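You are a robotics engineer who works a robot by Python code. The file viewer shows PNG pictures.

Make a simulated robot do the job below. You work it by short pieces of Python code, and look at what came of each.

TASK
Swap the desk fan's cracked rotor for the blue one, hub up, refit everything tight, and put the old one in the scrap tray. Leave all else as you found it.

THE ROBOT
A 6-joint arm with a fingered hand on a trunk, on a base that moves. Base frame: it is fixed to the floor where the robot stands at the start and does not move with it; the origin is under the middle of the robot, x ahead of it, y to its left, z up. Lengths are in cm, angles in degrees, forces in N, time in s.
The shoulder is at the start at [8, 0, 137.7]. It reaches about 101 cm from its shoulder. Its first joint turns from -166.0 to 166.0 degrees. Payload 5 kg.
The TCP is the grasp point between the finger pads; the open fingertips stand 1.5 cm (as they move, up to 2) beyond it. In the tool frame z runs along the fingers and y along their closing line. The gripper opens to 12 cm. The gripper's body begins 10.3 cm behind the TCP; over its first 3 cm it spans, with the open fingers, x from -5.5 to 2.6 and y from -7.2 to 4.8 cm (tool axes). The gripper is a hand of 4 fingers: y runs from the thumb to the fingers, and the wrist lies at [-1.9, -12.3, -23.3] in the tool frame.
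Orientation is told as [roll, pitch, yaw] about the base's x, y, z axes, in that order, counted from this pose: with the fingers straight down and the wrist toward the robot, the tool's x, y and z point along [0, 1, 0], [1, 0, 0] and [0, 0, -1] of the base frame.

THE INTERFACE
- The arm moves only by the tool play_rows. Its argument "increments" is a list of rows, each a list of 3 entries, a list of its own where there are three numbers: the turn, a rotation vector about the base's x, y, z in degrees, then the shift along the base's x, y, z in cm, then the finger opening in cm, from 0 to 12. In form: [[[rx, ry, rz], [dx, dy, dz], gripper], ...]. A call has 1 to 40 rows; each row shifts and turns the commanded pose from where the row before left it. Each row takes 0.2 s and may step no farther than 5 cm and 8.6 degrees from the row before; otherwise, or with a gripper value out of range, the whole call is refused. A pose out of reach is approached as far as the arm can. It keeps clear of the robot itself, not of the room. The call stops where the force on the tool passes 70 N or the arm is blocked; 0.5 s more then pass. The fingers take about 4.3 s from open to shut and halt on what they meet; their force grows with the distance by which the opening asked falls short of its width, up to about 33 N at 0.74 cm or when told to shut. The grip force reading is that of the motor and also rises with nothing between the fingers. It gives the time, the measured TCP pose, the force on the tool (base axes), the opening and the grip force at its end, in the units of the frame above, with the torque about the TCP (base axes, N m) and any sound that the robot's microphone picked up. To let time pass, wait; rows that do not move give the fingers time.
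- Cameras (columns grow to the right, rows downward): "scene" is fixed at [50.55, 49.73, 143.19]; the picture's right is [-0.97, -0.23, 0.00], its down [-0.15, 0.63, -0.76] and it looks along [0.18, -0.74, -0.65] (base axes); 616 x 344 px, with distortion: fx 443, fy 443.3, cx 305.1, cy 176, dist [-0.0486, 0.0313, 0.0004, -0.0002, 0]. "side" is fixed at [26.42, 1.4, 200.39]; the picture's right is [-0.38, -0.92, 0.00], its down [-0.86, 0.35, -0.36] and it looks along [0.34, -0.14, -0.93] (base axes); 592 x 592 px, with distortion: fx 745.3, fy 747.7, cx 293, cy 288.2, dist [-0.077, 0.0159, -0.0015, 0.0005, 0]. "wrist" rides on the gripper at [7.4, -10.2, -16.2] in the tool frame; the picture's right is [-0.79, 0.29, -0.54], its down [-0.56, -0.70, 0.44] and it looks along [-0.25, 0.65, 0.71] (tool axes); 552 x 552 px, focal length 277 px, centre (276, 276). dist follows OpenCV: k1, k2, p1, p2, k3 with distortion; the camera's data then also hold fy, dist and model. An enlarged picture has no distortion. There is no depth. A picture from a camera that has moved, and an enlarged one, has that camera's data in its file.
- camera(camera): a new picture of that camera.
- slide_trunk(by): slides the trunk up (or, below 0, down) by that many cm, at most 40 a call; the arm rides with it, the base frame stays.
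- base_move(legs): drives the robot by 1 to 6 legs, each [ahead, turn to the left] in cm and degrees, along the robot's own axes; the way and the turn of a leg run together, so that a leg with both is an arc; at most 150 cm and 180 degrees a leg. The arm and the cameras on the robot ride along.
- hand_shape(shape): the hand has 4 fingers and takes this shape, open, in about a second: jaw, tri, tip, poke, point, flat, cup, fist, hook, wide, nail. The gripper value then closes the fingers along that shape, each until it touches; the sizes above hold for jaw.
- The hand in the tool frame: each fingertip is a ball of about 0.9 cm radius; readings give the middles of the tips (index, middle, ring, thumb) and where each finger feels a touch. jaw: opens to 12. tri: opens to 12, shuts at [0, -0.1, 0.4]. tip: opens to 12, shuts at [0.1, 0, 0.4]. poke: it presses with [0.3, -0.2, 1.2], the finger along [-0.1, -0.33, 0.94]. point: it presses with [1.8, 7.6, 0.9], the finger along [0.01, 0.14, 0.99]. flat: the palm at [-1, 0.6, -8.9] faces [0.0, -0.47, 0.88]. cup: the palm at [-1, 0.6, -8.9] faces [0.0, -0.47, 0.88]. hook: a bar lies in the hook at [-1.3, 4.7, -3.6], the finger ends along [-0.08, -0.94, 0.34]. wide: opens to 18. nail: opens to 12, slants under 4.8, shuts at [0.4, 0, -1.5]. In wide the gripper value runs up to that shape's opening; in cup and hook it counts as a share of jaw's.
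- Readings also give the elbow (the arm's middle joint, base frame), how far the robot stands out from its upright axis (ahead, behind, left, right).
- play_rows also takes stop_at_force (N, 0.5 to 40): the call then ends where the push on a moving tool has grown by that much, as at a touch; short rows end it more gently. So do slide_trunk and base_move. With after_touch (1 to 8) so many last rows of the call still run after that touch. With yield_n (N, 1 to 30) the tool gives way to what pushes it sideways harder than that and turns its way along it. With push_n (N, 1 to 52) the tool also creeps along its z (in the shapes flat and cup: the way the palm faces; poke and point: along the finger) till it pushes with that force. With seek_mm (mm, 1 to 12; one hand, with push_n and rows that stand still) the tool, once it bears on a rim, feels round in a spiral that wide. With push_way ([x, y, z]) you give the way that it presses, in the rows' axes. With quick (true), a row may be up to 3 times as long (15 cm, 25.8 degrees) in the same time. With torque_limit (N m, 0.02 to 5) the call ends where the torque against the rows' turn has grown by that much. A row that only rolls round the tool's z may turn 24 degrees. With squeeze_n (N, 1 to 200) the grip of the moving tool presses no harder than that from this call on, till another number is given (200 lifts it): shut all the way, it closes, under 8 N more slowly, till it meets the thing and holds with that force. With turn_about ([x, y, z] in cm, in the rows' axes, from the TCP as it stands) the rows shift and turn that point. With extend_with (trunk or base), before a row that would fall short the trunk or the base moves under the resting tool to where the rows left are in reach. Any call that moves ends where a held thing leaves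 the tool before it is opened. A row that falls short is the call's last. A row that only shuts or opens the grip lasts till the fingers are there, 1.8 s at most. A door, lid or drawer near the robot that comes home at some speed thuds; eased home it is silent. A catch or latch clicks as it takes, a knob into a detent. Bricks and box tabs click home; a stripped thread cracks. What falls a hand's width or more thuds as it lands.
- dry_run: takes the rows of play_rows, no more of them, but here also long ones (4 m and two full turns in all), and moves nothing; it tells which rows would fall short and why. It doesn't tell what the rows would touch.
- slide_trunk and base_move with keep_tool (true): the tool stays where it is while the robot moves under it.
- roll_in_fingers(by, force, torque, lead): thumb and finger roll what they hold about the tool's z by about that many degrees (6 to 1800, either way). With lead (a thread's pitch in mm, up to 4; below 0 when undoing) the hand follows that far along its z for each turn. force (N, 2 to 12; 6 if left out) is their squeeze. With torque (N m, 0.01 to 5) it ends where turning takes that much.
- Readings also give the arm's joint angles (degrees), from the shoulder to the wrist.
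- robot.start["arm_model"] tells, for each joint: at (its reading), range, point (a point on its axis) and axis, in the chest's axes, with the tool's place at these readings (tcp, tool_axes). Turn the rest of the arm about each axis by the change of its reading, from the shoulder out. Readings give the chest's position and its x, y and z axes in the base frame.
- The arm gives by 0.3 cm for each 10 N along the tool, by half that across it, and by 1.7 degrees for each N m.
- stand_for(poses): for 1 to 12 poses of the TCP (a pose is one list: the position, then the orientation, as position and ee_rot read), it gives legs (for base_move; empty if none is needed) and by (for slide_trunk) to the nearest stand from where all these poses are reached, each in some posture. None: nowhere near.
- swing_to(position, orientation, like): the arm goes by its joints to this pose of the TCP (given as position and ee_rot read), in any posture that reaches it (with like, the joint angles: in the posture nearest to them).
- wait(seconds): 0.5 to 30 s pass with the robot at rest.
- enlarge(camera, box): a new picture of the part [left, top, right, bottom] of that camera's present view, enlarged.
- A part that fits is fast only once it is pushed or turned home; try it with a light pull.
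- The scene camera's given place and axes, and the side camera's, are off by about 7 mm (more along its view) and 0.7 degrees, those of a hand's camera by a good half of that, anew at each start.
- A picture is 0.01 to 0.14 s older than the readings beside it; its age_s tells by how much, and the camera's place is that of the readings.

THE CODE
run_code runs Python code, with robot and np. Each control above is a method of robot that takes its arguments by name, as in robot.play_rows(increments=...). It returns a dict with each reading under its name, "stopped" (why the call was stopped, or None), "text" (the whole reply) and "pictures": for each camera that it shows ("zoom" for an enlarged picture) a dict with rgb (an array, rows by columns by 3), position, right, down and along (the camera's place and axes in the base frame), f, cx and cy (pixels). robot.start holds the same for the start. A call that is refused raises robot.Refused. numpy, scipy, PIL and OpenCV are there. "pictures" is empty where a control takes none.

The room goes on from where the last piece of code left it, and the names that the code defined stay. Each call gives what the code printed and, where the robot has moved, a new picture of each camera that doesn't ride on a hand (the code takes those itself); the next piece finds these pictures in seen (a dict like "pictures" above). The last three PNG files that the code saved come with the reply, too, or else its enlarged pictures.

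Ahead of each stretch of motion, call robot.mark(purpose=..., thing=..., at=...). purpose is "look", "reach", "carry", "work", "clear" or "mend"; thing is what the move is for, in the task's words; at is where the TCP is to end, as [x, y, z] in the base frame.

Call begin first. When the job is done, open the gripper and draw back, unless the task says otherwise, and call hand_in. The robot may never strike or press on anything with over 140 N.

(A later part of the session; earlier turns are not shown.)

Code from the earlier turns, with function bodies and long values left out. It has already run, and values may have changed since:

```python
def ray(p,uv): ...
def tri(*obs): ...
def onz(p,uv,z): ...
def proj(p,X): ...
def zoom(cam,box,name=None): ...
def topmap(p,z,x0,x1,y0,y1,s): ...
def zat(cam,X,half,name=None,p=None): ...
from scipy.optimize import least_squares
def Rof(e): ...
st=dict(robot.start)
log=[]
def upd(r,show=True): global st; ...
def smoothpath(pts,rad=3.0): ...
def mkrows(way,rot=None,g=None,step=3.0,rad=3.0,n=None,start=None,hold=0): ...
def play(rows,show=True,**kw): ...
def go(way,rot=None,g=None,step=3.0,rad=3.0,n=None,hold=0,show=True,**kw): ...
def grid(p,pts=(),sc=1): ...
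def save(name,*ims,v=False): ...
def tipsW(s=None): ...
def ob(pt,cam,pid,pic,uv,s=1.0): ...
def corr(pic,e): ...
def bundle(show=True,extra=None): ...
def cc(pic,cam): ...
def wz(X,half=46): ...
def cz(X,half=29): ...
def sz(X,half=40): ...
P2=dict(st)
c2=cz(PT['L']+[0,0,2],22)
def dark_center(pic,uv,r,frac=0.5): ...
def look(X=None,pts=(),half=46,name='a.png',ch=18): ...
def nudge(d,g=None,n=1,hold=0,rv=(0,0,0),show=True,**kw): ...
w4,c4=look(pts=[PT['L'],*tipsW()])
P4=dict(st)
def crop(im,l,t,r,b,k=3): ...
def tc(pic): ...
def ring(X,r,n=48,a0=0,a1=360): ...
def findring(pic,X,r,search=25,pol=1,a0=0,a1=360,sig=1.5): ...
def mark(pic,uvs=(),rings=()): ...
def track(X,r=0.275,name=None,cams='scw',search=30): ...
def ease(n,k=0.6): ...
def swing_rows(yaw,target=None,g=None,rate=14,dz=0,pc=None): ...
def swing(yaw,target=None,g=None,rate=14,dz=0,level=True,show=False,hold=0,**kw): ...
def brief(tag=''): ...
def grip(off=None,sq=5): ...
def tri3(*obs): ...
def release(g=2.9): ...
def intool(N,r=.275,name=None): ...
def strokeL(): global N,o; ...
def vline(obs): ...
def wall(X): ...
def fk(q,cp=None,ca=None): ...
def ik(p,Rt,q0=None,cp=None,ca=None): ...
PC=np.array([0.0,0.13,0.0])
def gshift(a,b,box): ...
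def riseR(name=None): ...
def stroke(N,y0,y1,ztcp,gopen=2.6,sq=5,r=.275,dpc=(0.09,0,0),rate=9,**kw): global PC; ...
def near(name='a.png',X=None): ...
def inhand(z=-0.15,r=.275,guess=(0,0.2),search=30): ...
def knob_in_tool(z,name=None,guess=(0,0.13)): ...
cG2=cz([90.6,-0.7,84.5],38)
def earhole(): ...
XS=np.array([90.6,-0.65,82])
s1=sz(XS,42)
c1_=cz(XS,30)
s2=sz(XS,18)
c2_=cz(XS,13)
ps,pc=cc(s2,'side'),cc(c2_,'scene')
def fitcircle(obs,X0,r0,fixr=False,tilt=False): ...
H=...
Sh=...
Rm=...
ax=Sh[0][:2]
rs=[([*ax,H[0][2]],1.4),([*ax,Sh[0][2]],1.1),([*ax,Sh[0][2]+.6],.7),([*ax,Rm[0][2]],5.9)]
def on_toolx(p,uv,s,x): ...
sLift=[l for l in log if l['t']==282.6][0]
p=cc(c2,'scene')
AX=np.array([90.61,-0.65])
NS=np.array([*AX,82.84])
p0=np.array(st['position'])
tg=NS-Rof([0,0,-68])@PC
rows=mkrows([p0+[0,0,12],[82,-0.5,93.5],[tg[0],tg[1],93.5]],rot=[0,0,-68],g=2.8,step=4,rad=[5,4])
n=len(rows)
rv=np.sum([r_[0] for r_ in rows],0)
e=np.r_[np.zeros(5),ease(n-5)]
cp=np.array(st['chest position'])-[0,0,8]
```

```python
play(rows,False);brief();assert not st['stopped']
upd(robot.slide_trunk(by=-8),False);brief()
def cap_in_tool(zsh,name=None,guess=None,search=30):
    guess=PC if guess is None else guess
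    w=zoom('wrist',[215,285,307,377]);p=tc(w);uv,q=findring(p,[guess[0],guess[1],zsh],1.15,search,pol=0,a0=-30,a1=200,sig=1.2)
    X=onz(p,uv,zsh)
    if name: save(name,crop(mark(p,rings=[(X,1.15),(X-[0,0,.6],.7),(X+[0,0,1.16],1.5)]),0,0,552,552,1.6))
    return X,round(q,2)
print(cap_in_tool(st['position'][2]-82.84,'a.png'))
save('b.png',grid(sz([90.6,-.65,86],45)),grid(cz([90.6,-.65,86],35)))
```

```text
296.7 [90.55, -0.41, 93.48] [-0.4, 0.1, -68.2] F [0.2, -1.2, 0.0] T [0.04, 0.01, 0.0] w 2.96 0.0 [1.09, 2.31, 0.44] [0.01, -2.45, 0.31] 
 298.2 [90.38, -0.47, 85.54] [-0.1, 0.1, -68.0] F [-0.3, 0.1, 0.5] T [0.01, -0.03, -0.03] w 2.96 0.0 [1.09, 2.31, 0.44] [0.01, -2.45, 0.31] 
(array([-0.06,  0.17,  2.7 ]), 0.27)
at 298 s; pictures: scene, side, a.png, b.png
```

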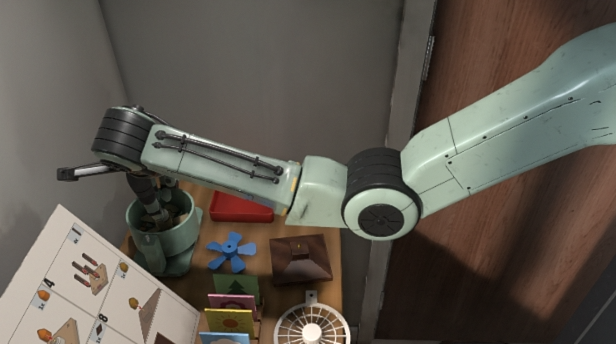

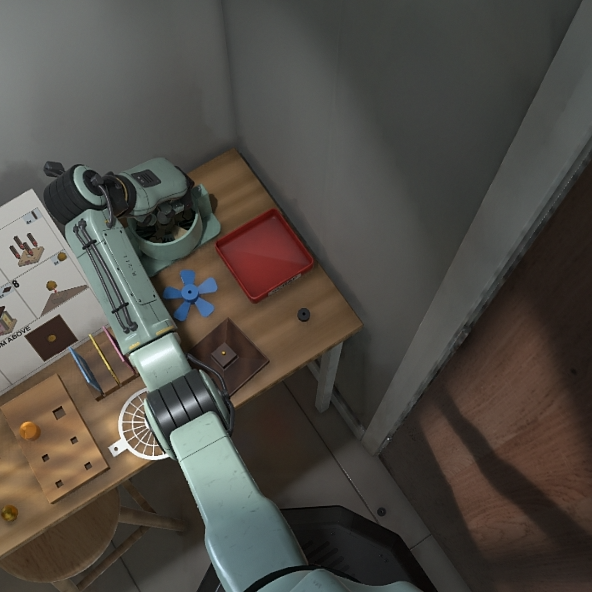

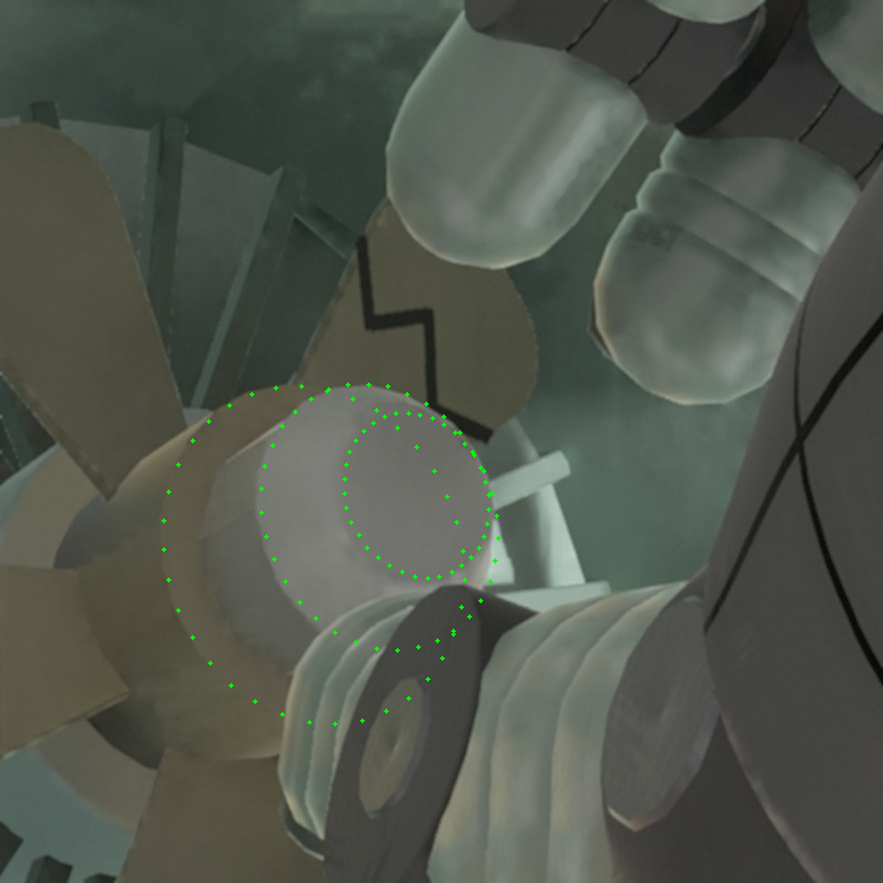

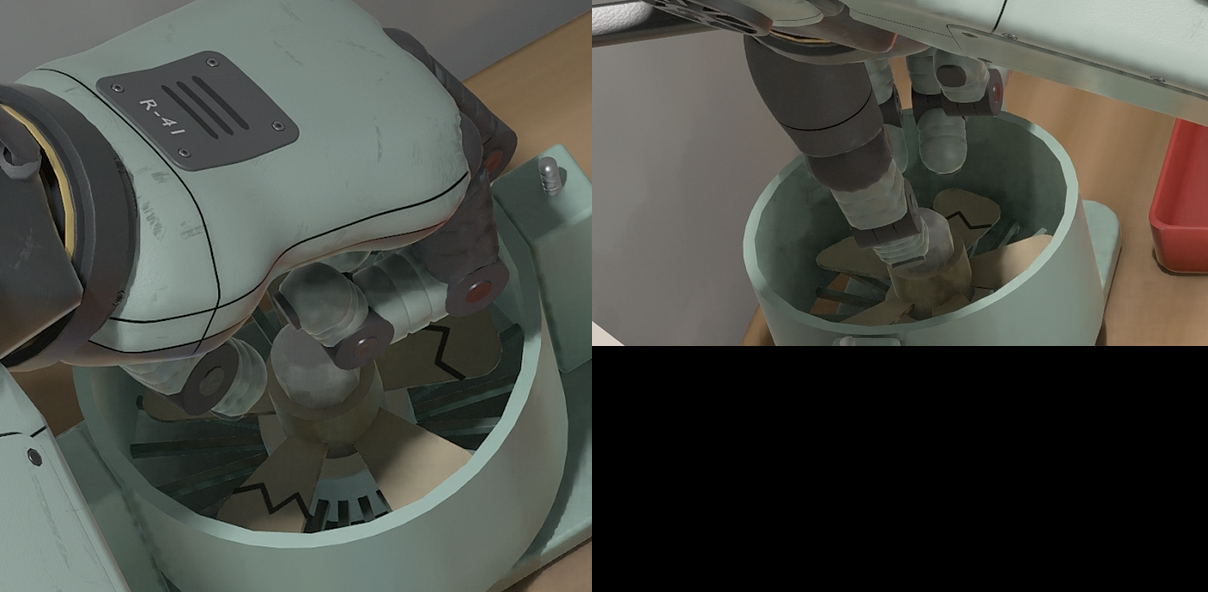

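```python
nudge([0,-0.03,-2.45],n=7,g=2.6,show=False,stop_at_force=3);brief()
off,q=cap_in_tool(st['position'][2]-82.84);print(off,q);assert not st['stopped'] and q>.15
grip(off,5);print(st['text']);wa=zoom('wrist',[195,270,325,400])
robot.mark(purpose='work',thing="rotor's spinner cap",at=[90.6,-0.65,83.3])
swing(-55,rate=5,level=False,torque_limit=0.15,hold=0);brief();wb=zoom('wrist',[195,270,325,400])
save('a.png',crop(grid(wa),0,0,552,552,1.5),crop(grid(wb),0,0,552,552,1.5))
```

```text
300.1 [90.37, -0.58, 83.03] [-0.4, 0.1, -68.2] F [-1.3, -0.2, 0.2] T [-0.01, -0.01, -0.03] w 2.67 0.1 [1.13, 2.13, 0.47] [0.01, -2.33, 0.23] 
[-0.06  0.21  0.19] 0.27
t: 301.0
position: [90.49, -0.58, 83.07]
ee_rot: [-0.4, 0.0, -68.2]
ft_force: [0.1, -1.3, -0.2]
wrist_torque: [-0.06, 0.0, 0.0]
width: 1.48
grasp_force: 4.9
shape: tri
fingertips: [[1.06, 1.57, 0.56], [-1.17, 1.42, 0.54], [-3.26, -0.78, -6.61], [0.03, -2.11, 0.41]]
touch: [[0.91, 0.95, 0.52], [-0.67, 1.01, 1.37], -, [-0.09, -1.24, 0.21]]
joint angles: [4.4, 42.4, 0.0, 61.0, -35.6, -92.1, 69.7]
elbow: [50.47, 6.07, 102.17]
joints allow a turn about the tool's z of: [30.0, -140.0]
trunk travel left (down, up): [-57.6, 26.4]
robot x, y, heading: [12.6, 1.36, 11.1]
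stands out: [83.1, 29.6, 33.8, 33.8]
chest position: [12.51, 1.14, 129.5]
chest axes: [[0.9817, 0.1905, -0.0001], [-0.1905, 0.9817, 0.0002], [0.0001, -0.0002, 1.0]]
 302.1 [90.55, -0.55, 82.86] [-0.3, -0.3, -55.3] F [1.4, -1.4, 1.1] T [-0.05, 0.02, -0.06] w 1.34 5.1 [1.22, 1.32, 0.51] [0.13, -1.94, 0.21]
at 302 s; pictures: scene, side, a.png
```

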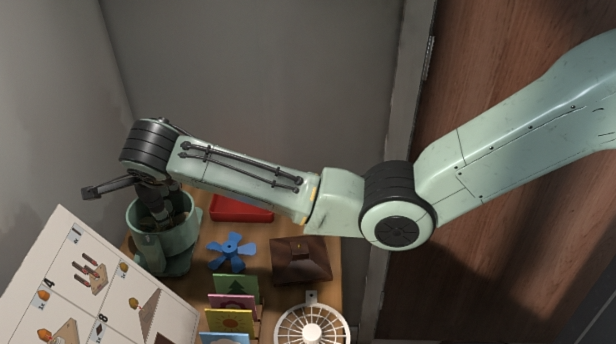

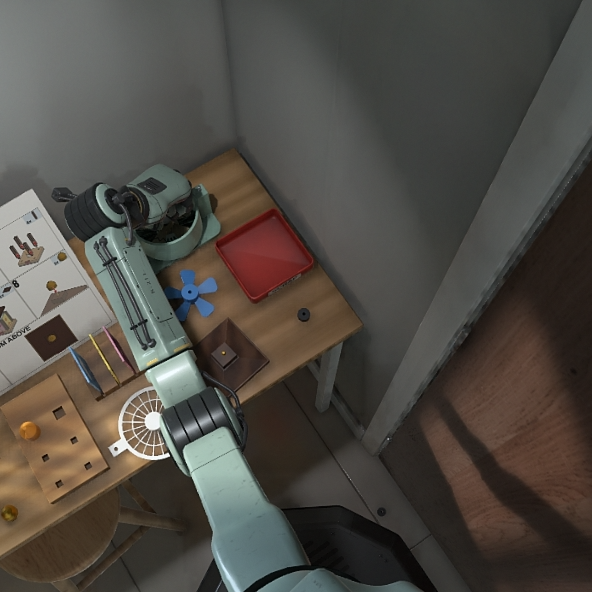

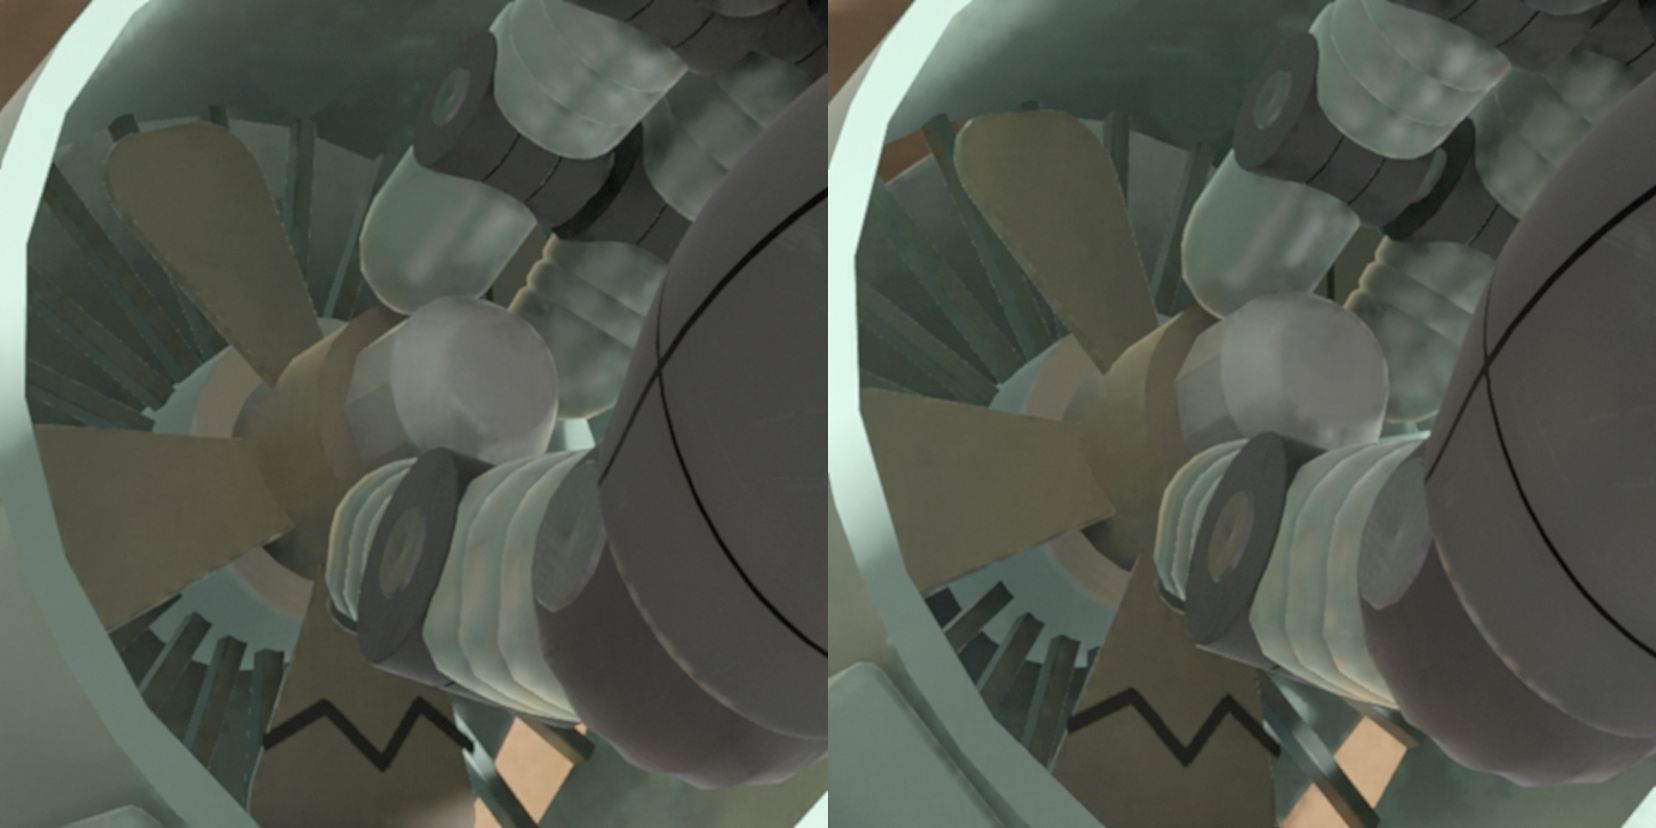

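```python
P_=PC;PC=PC+[0.06,0,0];swing(62,rate=9,level=False,yield_n=1.5);PC=P_;print(st['text'])
def capfix(X,name=None,raws=None):
    raws=raws or (sz(XS,18),cz(XS,13));ps,pc=cc(raws[0],'side'),cc(raws[1],'scene')
    a,qa=findring(ps,X,1.15,25,pol=-1,a0=100,a1=250,sig=1.2);b,qb=findring(pc,X,1.15,25,pol=-1,a0=60,a1=210,sig=1.2)
    Y,e=tri3((ps,a),(pc,b))
    if name: save(name,mark(ps,rings=[(Y,1.15)]),mark(pc,rings=[(Y,1.15)]))
    return Y.round(3),round(e,3),round(qa,2),round(qb,2)
print(capfix(NS,raws=(s2,c2_)));print(capfix(NS,'a.png'));print(cap_in_tool(st['position'][2]-82.87,'b.png'))
```

```text
t: 305.6
position: [90.9, -0.78, 83.07]
ee_rot: [-0.7, 0.4, 62.3]
ft_force: [1.5, 3.2, 0.5]
wrist_torque: [0.04, -0.03, -0.08]
width: 1.26
grasp_force: 5.2
shape: tri
fingertips: [[1.18, 1.61, 0.6], [-1.14, 1.39, 0.42], [-3.3, -0.59, -7.6], [-0.02, -1.84, 0.4]]
touch: [[0.87, 1.02, 0.7], [-0.56, 0.87, 1.14], -, [0.15, -1.12, 0.2]]
joint angles: [23.7, 50.3, 0.0, 46.0, 35.2, -85.8, -74.6]
elbow: [53.31, -4.97, 106.3]
joints allow a turn about the tool's z of: [160.0, -10.0]
trunk travel left (down, up): [-57.6, 26.4]
robot x, y, heading: [12.6, 1.36, 11.1]
stands out: [83.5, 29.6, 33.8, 33.8]
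chest position: [12.47, 1.15, 129.65]
chest axes: [[0.9817, 0.1907, -0.0003], [-0.1907, 0.9817, -0.0001], [0.0003, 0.0001, 1.0]]
(array([90.608, -0.637, 82.851]), 0.008, 0.31, 0.35)
(array([90.598, -0.636, 82.862]), 0.005, 0.25, 0.27)
(array([0.21, 0.04, 0.2 ]), 0.29)
at 306 s; pictures: scene, side, a.png, b.png
```

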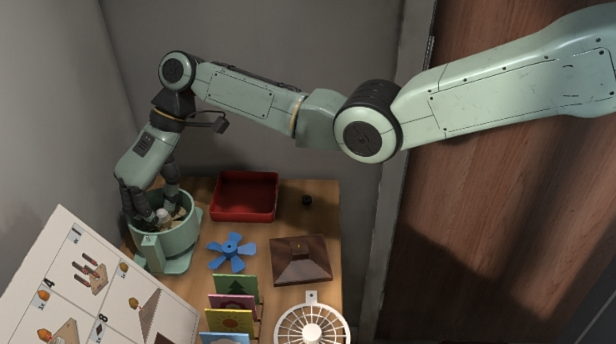

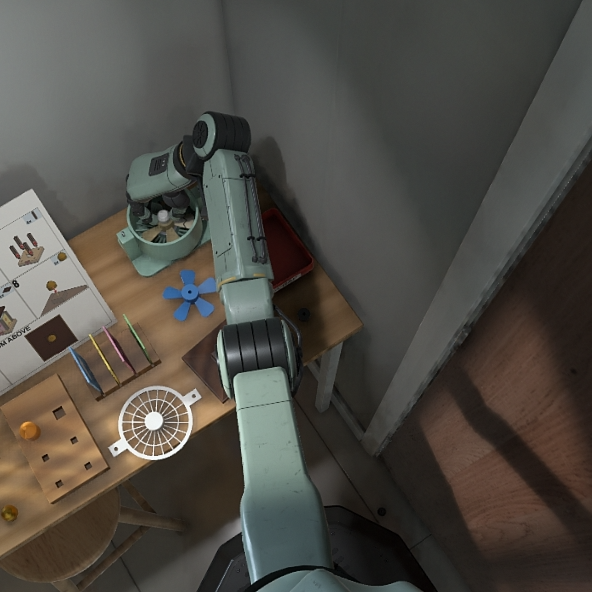

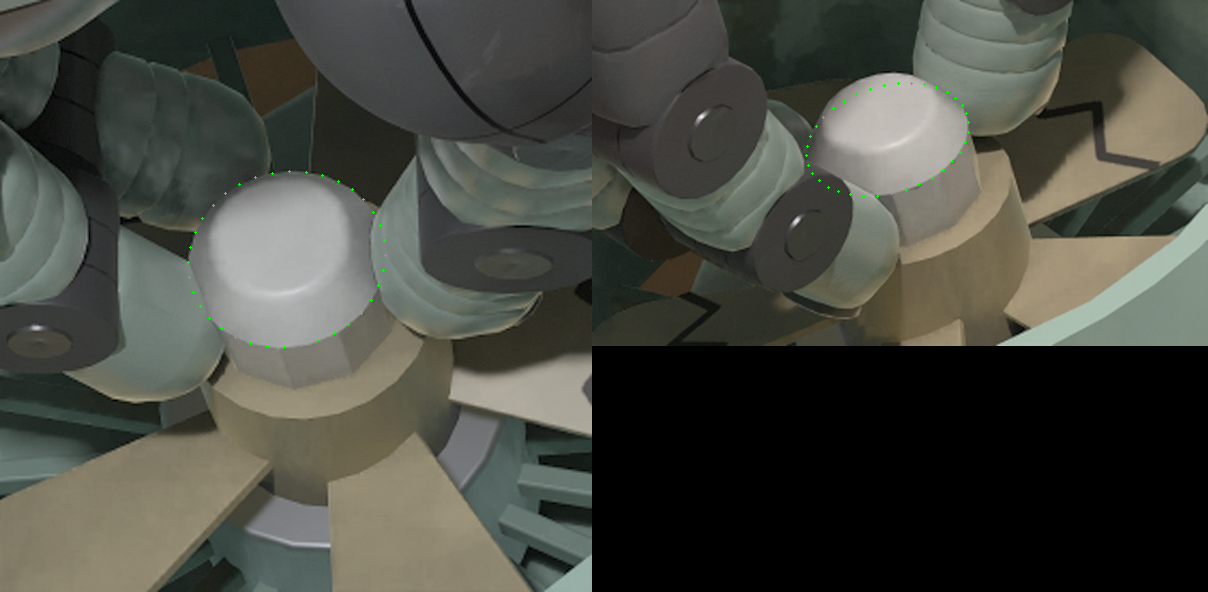

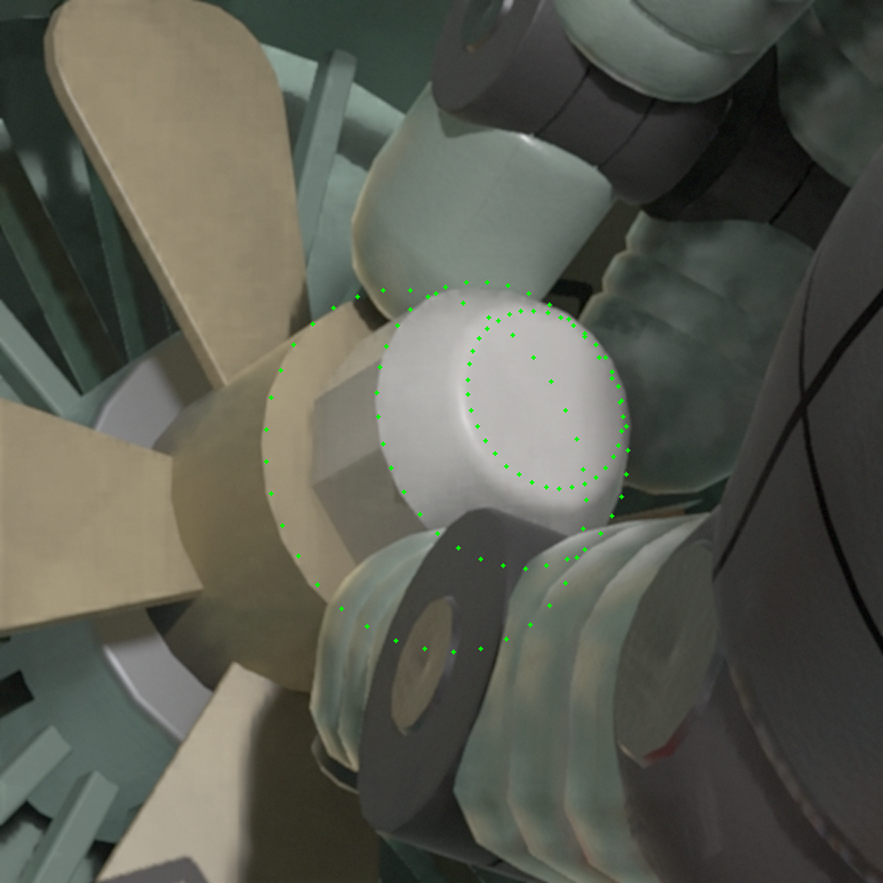

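```python
s3=sz(XS,18);c3_=cz(XS,13)
def enh(im,lo=2,hi=99.5):
    a,b=np.percentile(im,[lo,hi]);return (255*np.clip((im-a)/(b-a),0,1)).astype(np.uint8)
save('a.png',enh(crop(s2['rgb'],165,160,465,440)),enh(crop(s3['rgb'],165,160,465,440)))
save('b.png',enh(crop(c2_['rgb'],195,60,425,280,4)),enh(crop(c3_['rgb'],195,60,425,280,4)))
```

```text
at 306 s; pictures: a.png, b.png
```

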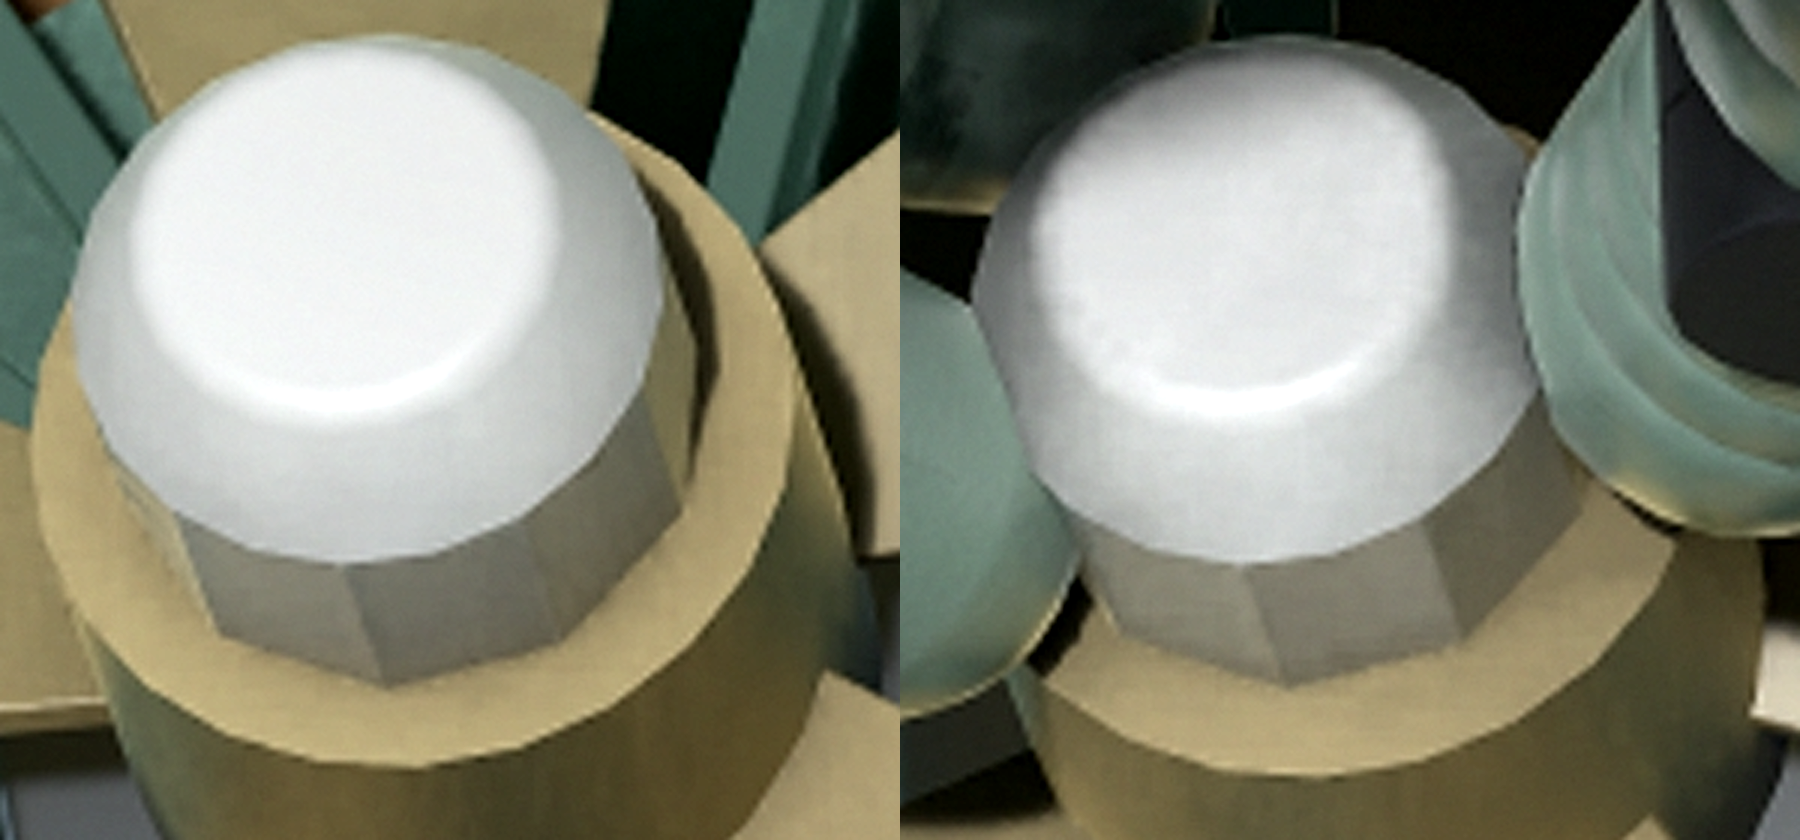

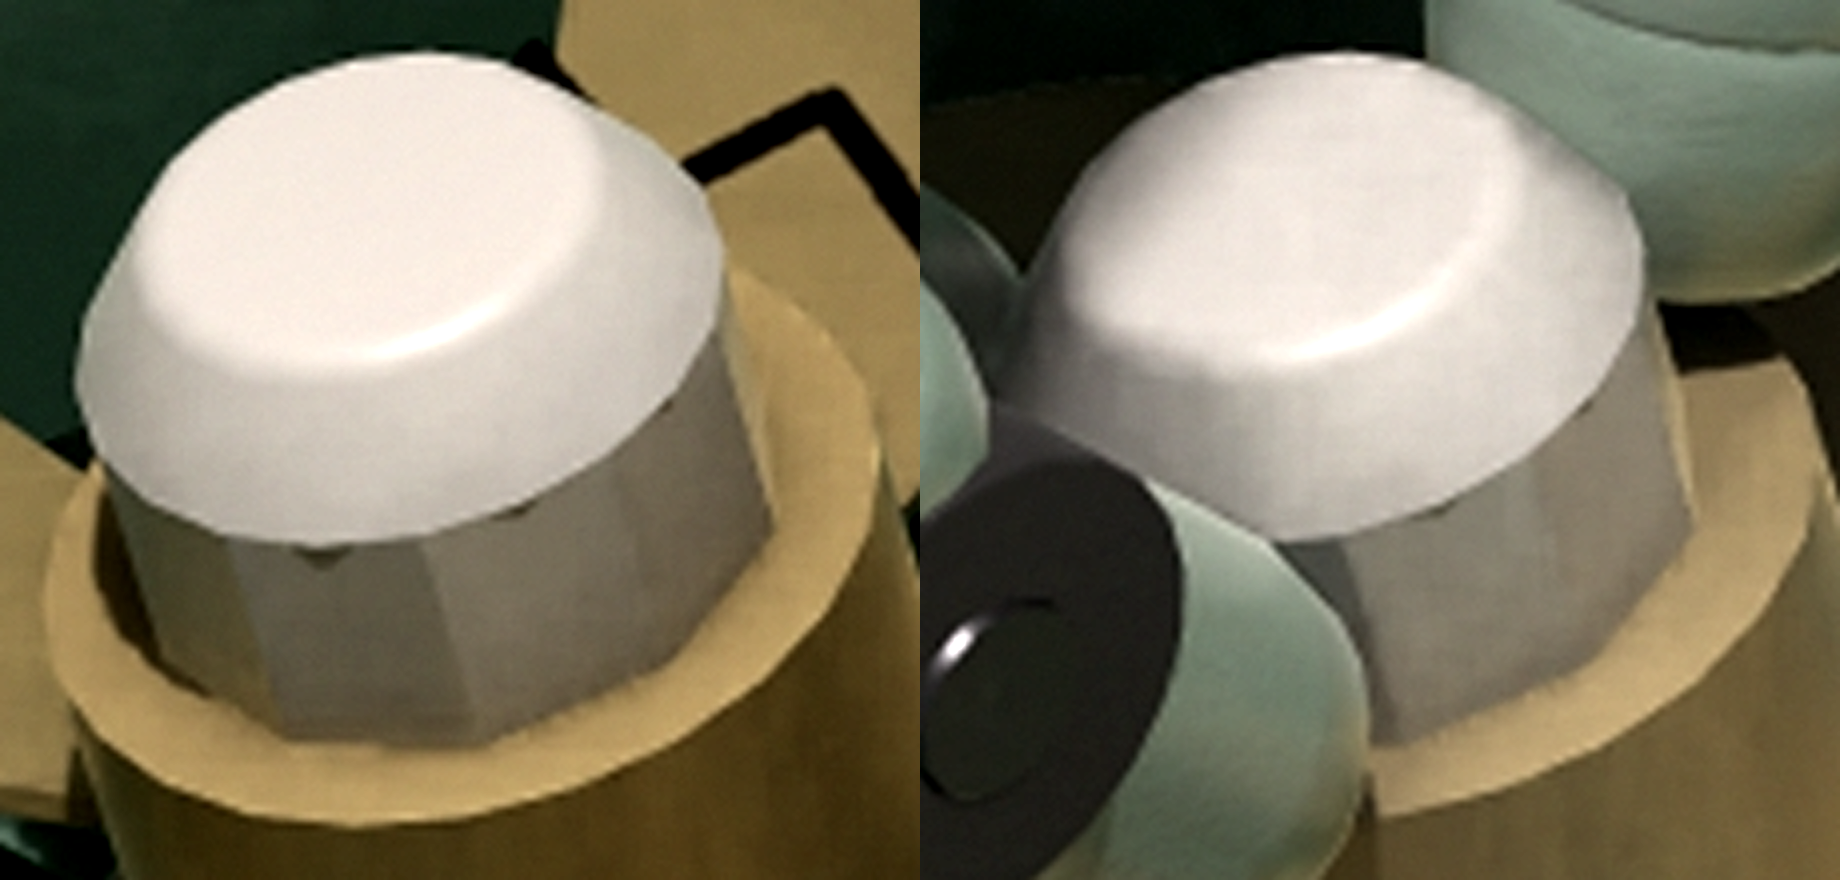

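```python
swing(44,rate=5,level=False,yield_n=1.5,hold=0);brief()
s4=sz(XS,18);c4_=cz(XS,13)
save('a.png',enh(crop(s2['rgb'],165,160,465,440)),enh(crop(s4['rgb'],165,160,465,440)))
save('b.png',enh(crop(c2_['rgb'],195,60,425,280,4)),enh(crop(c4_['rgb'],195,60,425,280,4)))
```

```text
306.7 [90.88, -0.68, 83.1] [-0.5, 0.3, 44.2] F [1.2, 0.2, 1.3] T [0.03, -0.04, 0.06] w 1.15 5.4 [1.25, 1.37, 0.51] [-0.25, -1.83, 0.4]
at 307 s; pictures: scene, side, a.png, b.png
```

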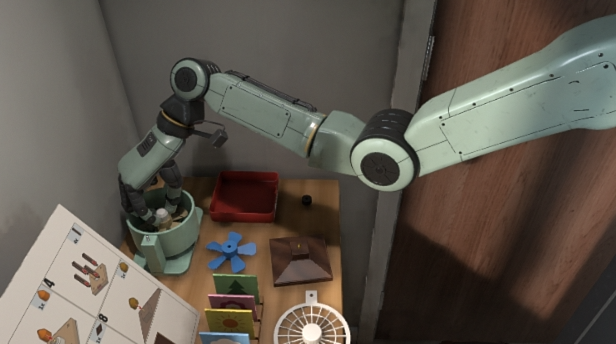

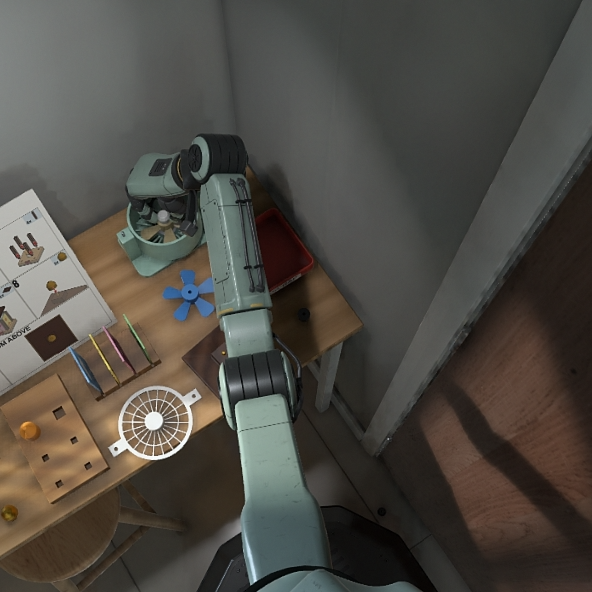

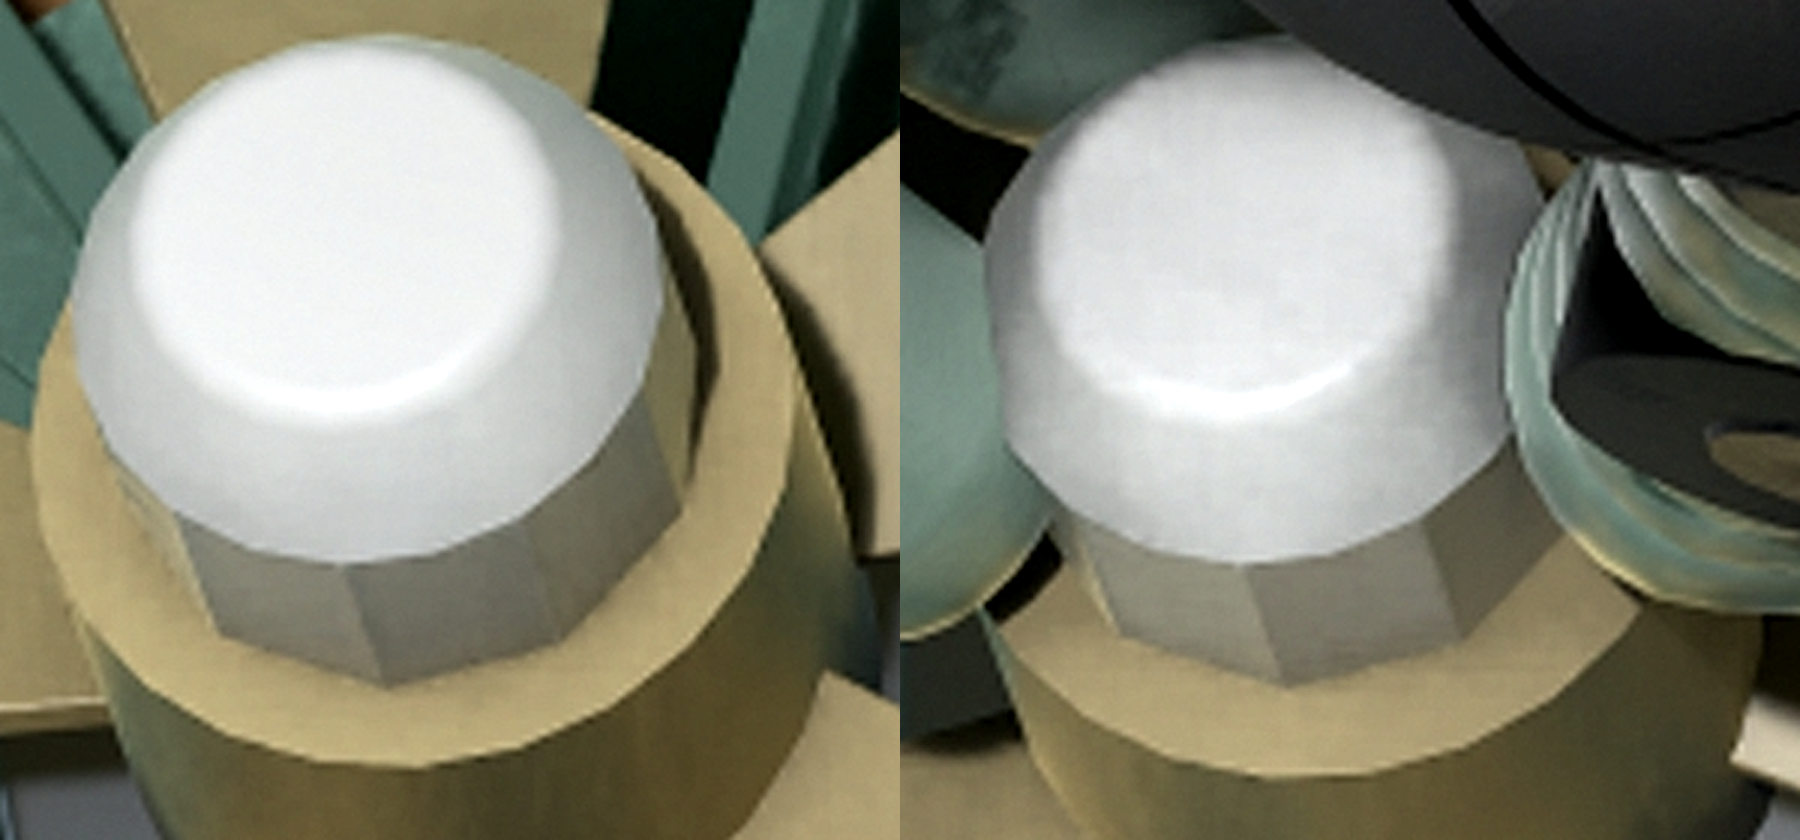

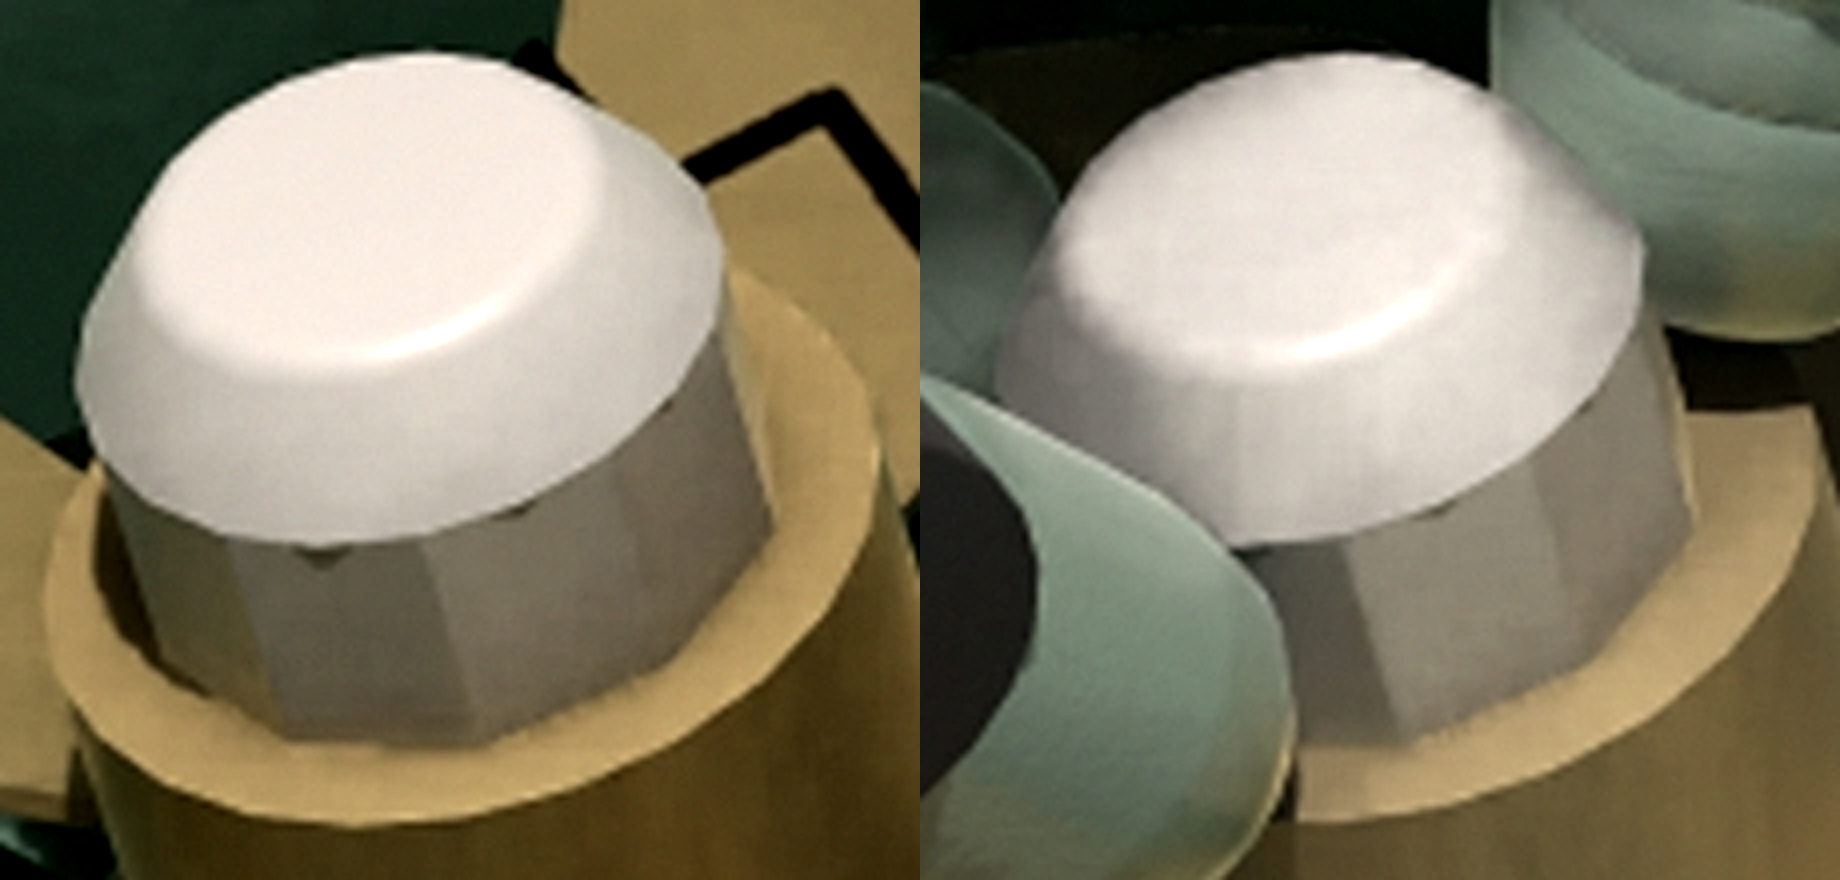

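```python
release(2.6);swing(32,[*AX,83.17],g=2.6,rate=13);brief()
off,q=cap_in_tool(st['position'][2]-82.84);print(off,q);assert q>.15
grip(off,11);print(st['text'])
swing(44,rate=4,level=False,torque_limit=0.25);brief()
swing(56,rate=4,level=False,torque_limit=0.25,hold=2);brief()
s4=sz(XS,18);c4_=cz(XS,13)
save('a.png',enh(crop(s2['rgb'],165,160,465,440)),enh(crop(s4['rgb'],165,160,465,440)))
```

```text
309.0 [90.33, -0.68, 83.2] [-0.2, -0.3, 31.8] F [-0.2, 0.1, -0.1] T [0.01, 0.03, 0.0] w 2.62 0.0 [1.11, 2.2, 0.5] [0.02, -2.28, 0.36] 
[-0.08  0.31  0.36] 0.39
t: 309.8
position: [90.65, -0.59, 83.15]
ee_rot: [-0.2, -0.2, 32.0]
ft_force: [1.9, 0.3, 0.1]
wrist_torque: [0.02, 0.0, 0.0]
width: 1.57
grasp_force: 6.5
shape: tri
fingertips: [[1.12, 1.61, 0.53], [-1.04, 1.51, 0.45], [-3.25, -0.81, -6.56], [-0.04, -2.09, 0.27]]
touch: [[0.65, 0.95, 0.42], [-0.58, 1.03, 0.72], -, [0.05, -1.25, 0.17]]
joint angles: [21.6, 38.2, 0.0, 69.1, 24.6, -79.0, -41.3]
elbow: [47.82, -2.47, 100.04]
joints allow a turn about the tool's z of: [130.0, -40.0]
trunk travel left (down, up): [-57.6, 26.4]
robot x, y, heading: [12.6, 1.36, 11.1]
stands out: [83.0, 29.6, 33.8, 33.8]
chest position: [12.48, 1.15, 129.65]
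chest axes: [[0.9817, 0.1906, -0.0004], [-0.1906, 0.9817, 0.0], [0.0004, 0.0, 1.0]]
 311.1 [90.62, -0.66, 83.13] [-0.3, 0.1, 44.1] F [1.7, 0.2, 0.6] T [0.03, -0.14, -0.13] w 1.29 11.5 [1.16, 1.58, 0.47] [0.22, -1.83, 0.32] 
 312.2 [90.6, -0.58, 83.1] [-0.5, -0.2, 55.9] F [-0.88, 1.9, 0.05] T [0.01, -0.06, -0.12] w 1.27 10.9 [1.05, 1.57, 0.39] [0.23, -1.82, 0.44]
at 312 s; pictures: scene, side, a.png
```

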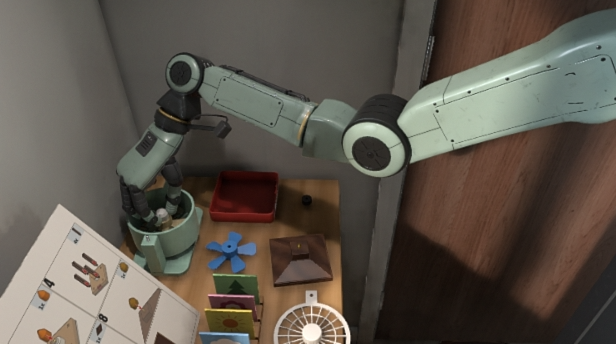

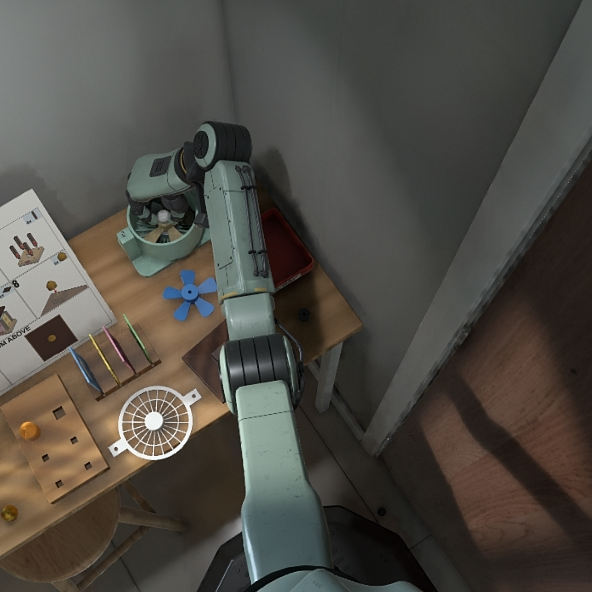

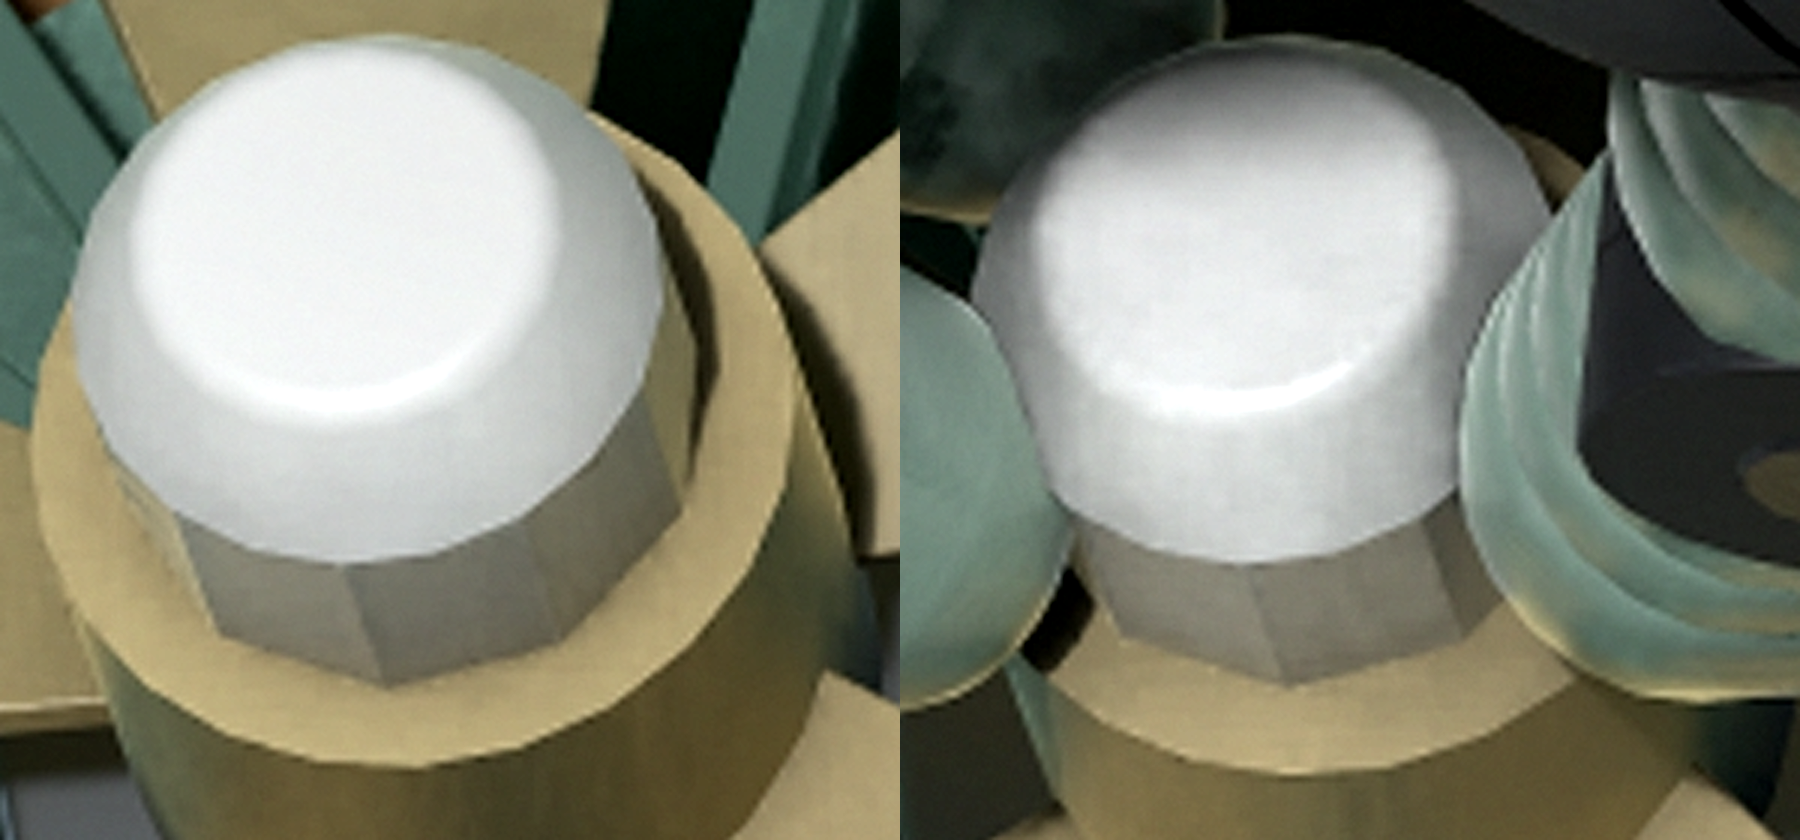

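```python
ims=[enh(crop(c2_['rgb'],195,60,425,280,2.5))]
for y in (36,16):
    swing(y,rate=5,level=False,yield_n=1.5);brief()
    ims.append(enh(crop(cz(XS,13)['rgb'],195,60,425,280,2.5)))
save('a.png',*ims);print(cap_in_tool(st['position'][2]-82.85,'b.png'))
```

```text
313.5 [90.55, -0.52, 83.2] [-0.1, -0.3, 36.2] F [-3.9, 3.0, -0.9] T [0.03, -0.06, 0.02] w 1.25 11.5 [1.05, 1.39, 0.43] [-0.34, -1.8, 0.39] 
 315.0 [90.52, -0.5, 83.18] [0.1, -0.3, 16.0] F [-1.1, -0.4, 0.5] T [0.03, -0.08, 0.11] w 1.34 11.2 [1.05, 1.39, 0.43] [-0.55, -1.71, 0.38] 
(array([-0.28,  0.15,  0.33]), 0.24)
at 315 s; pictures: scene, side, a.png, b.png
```

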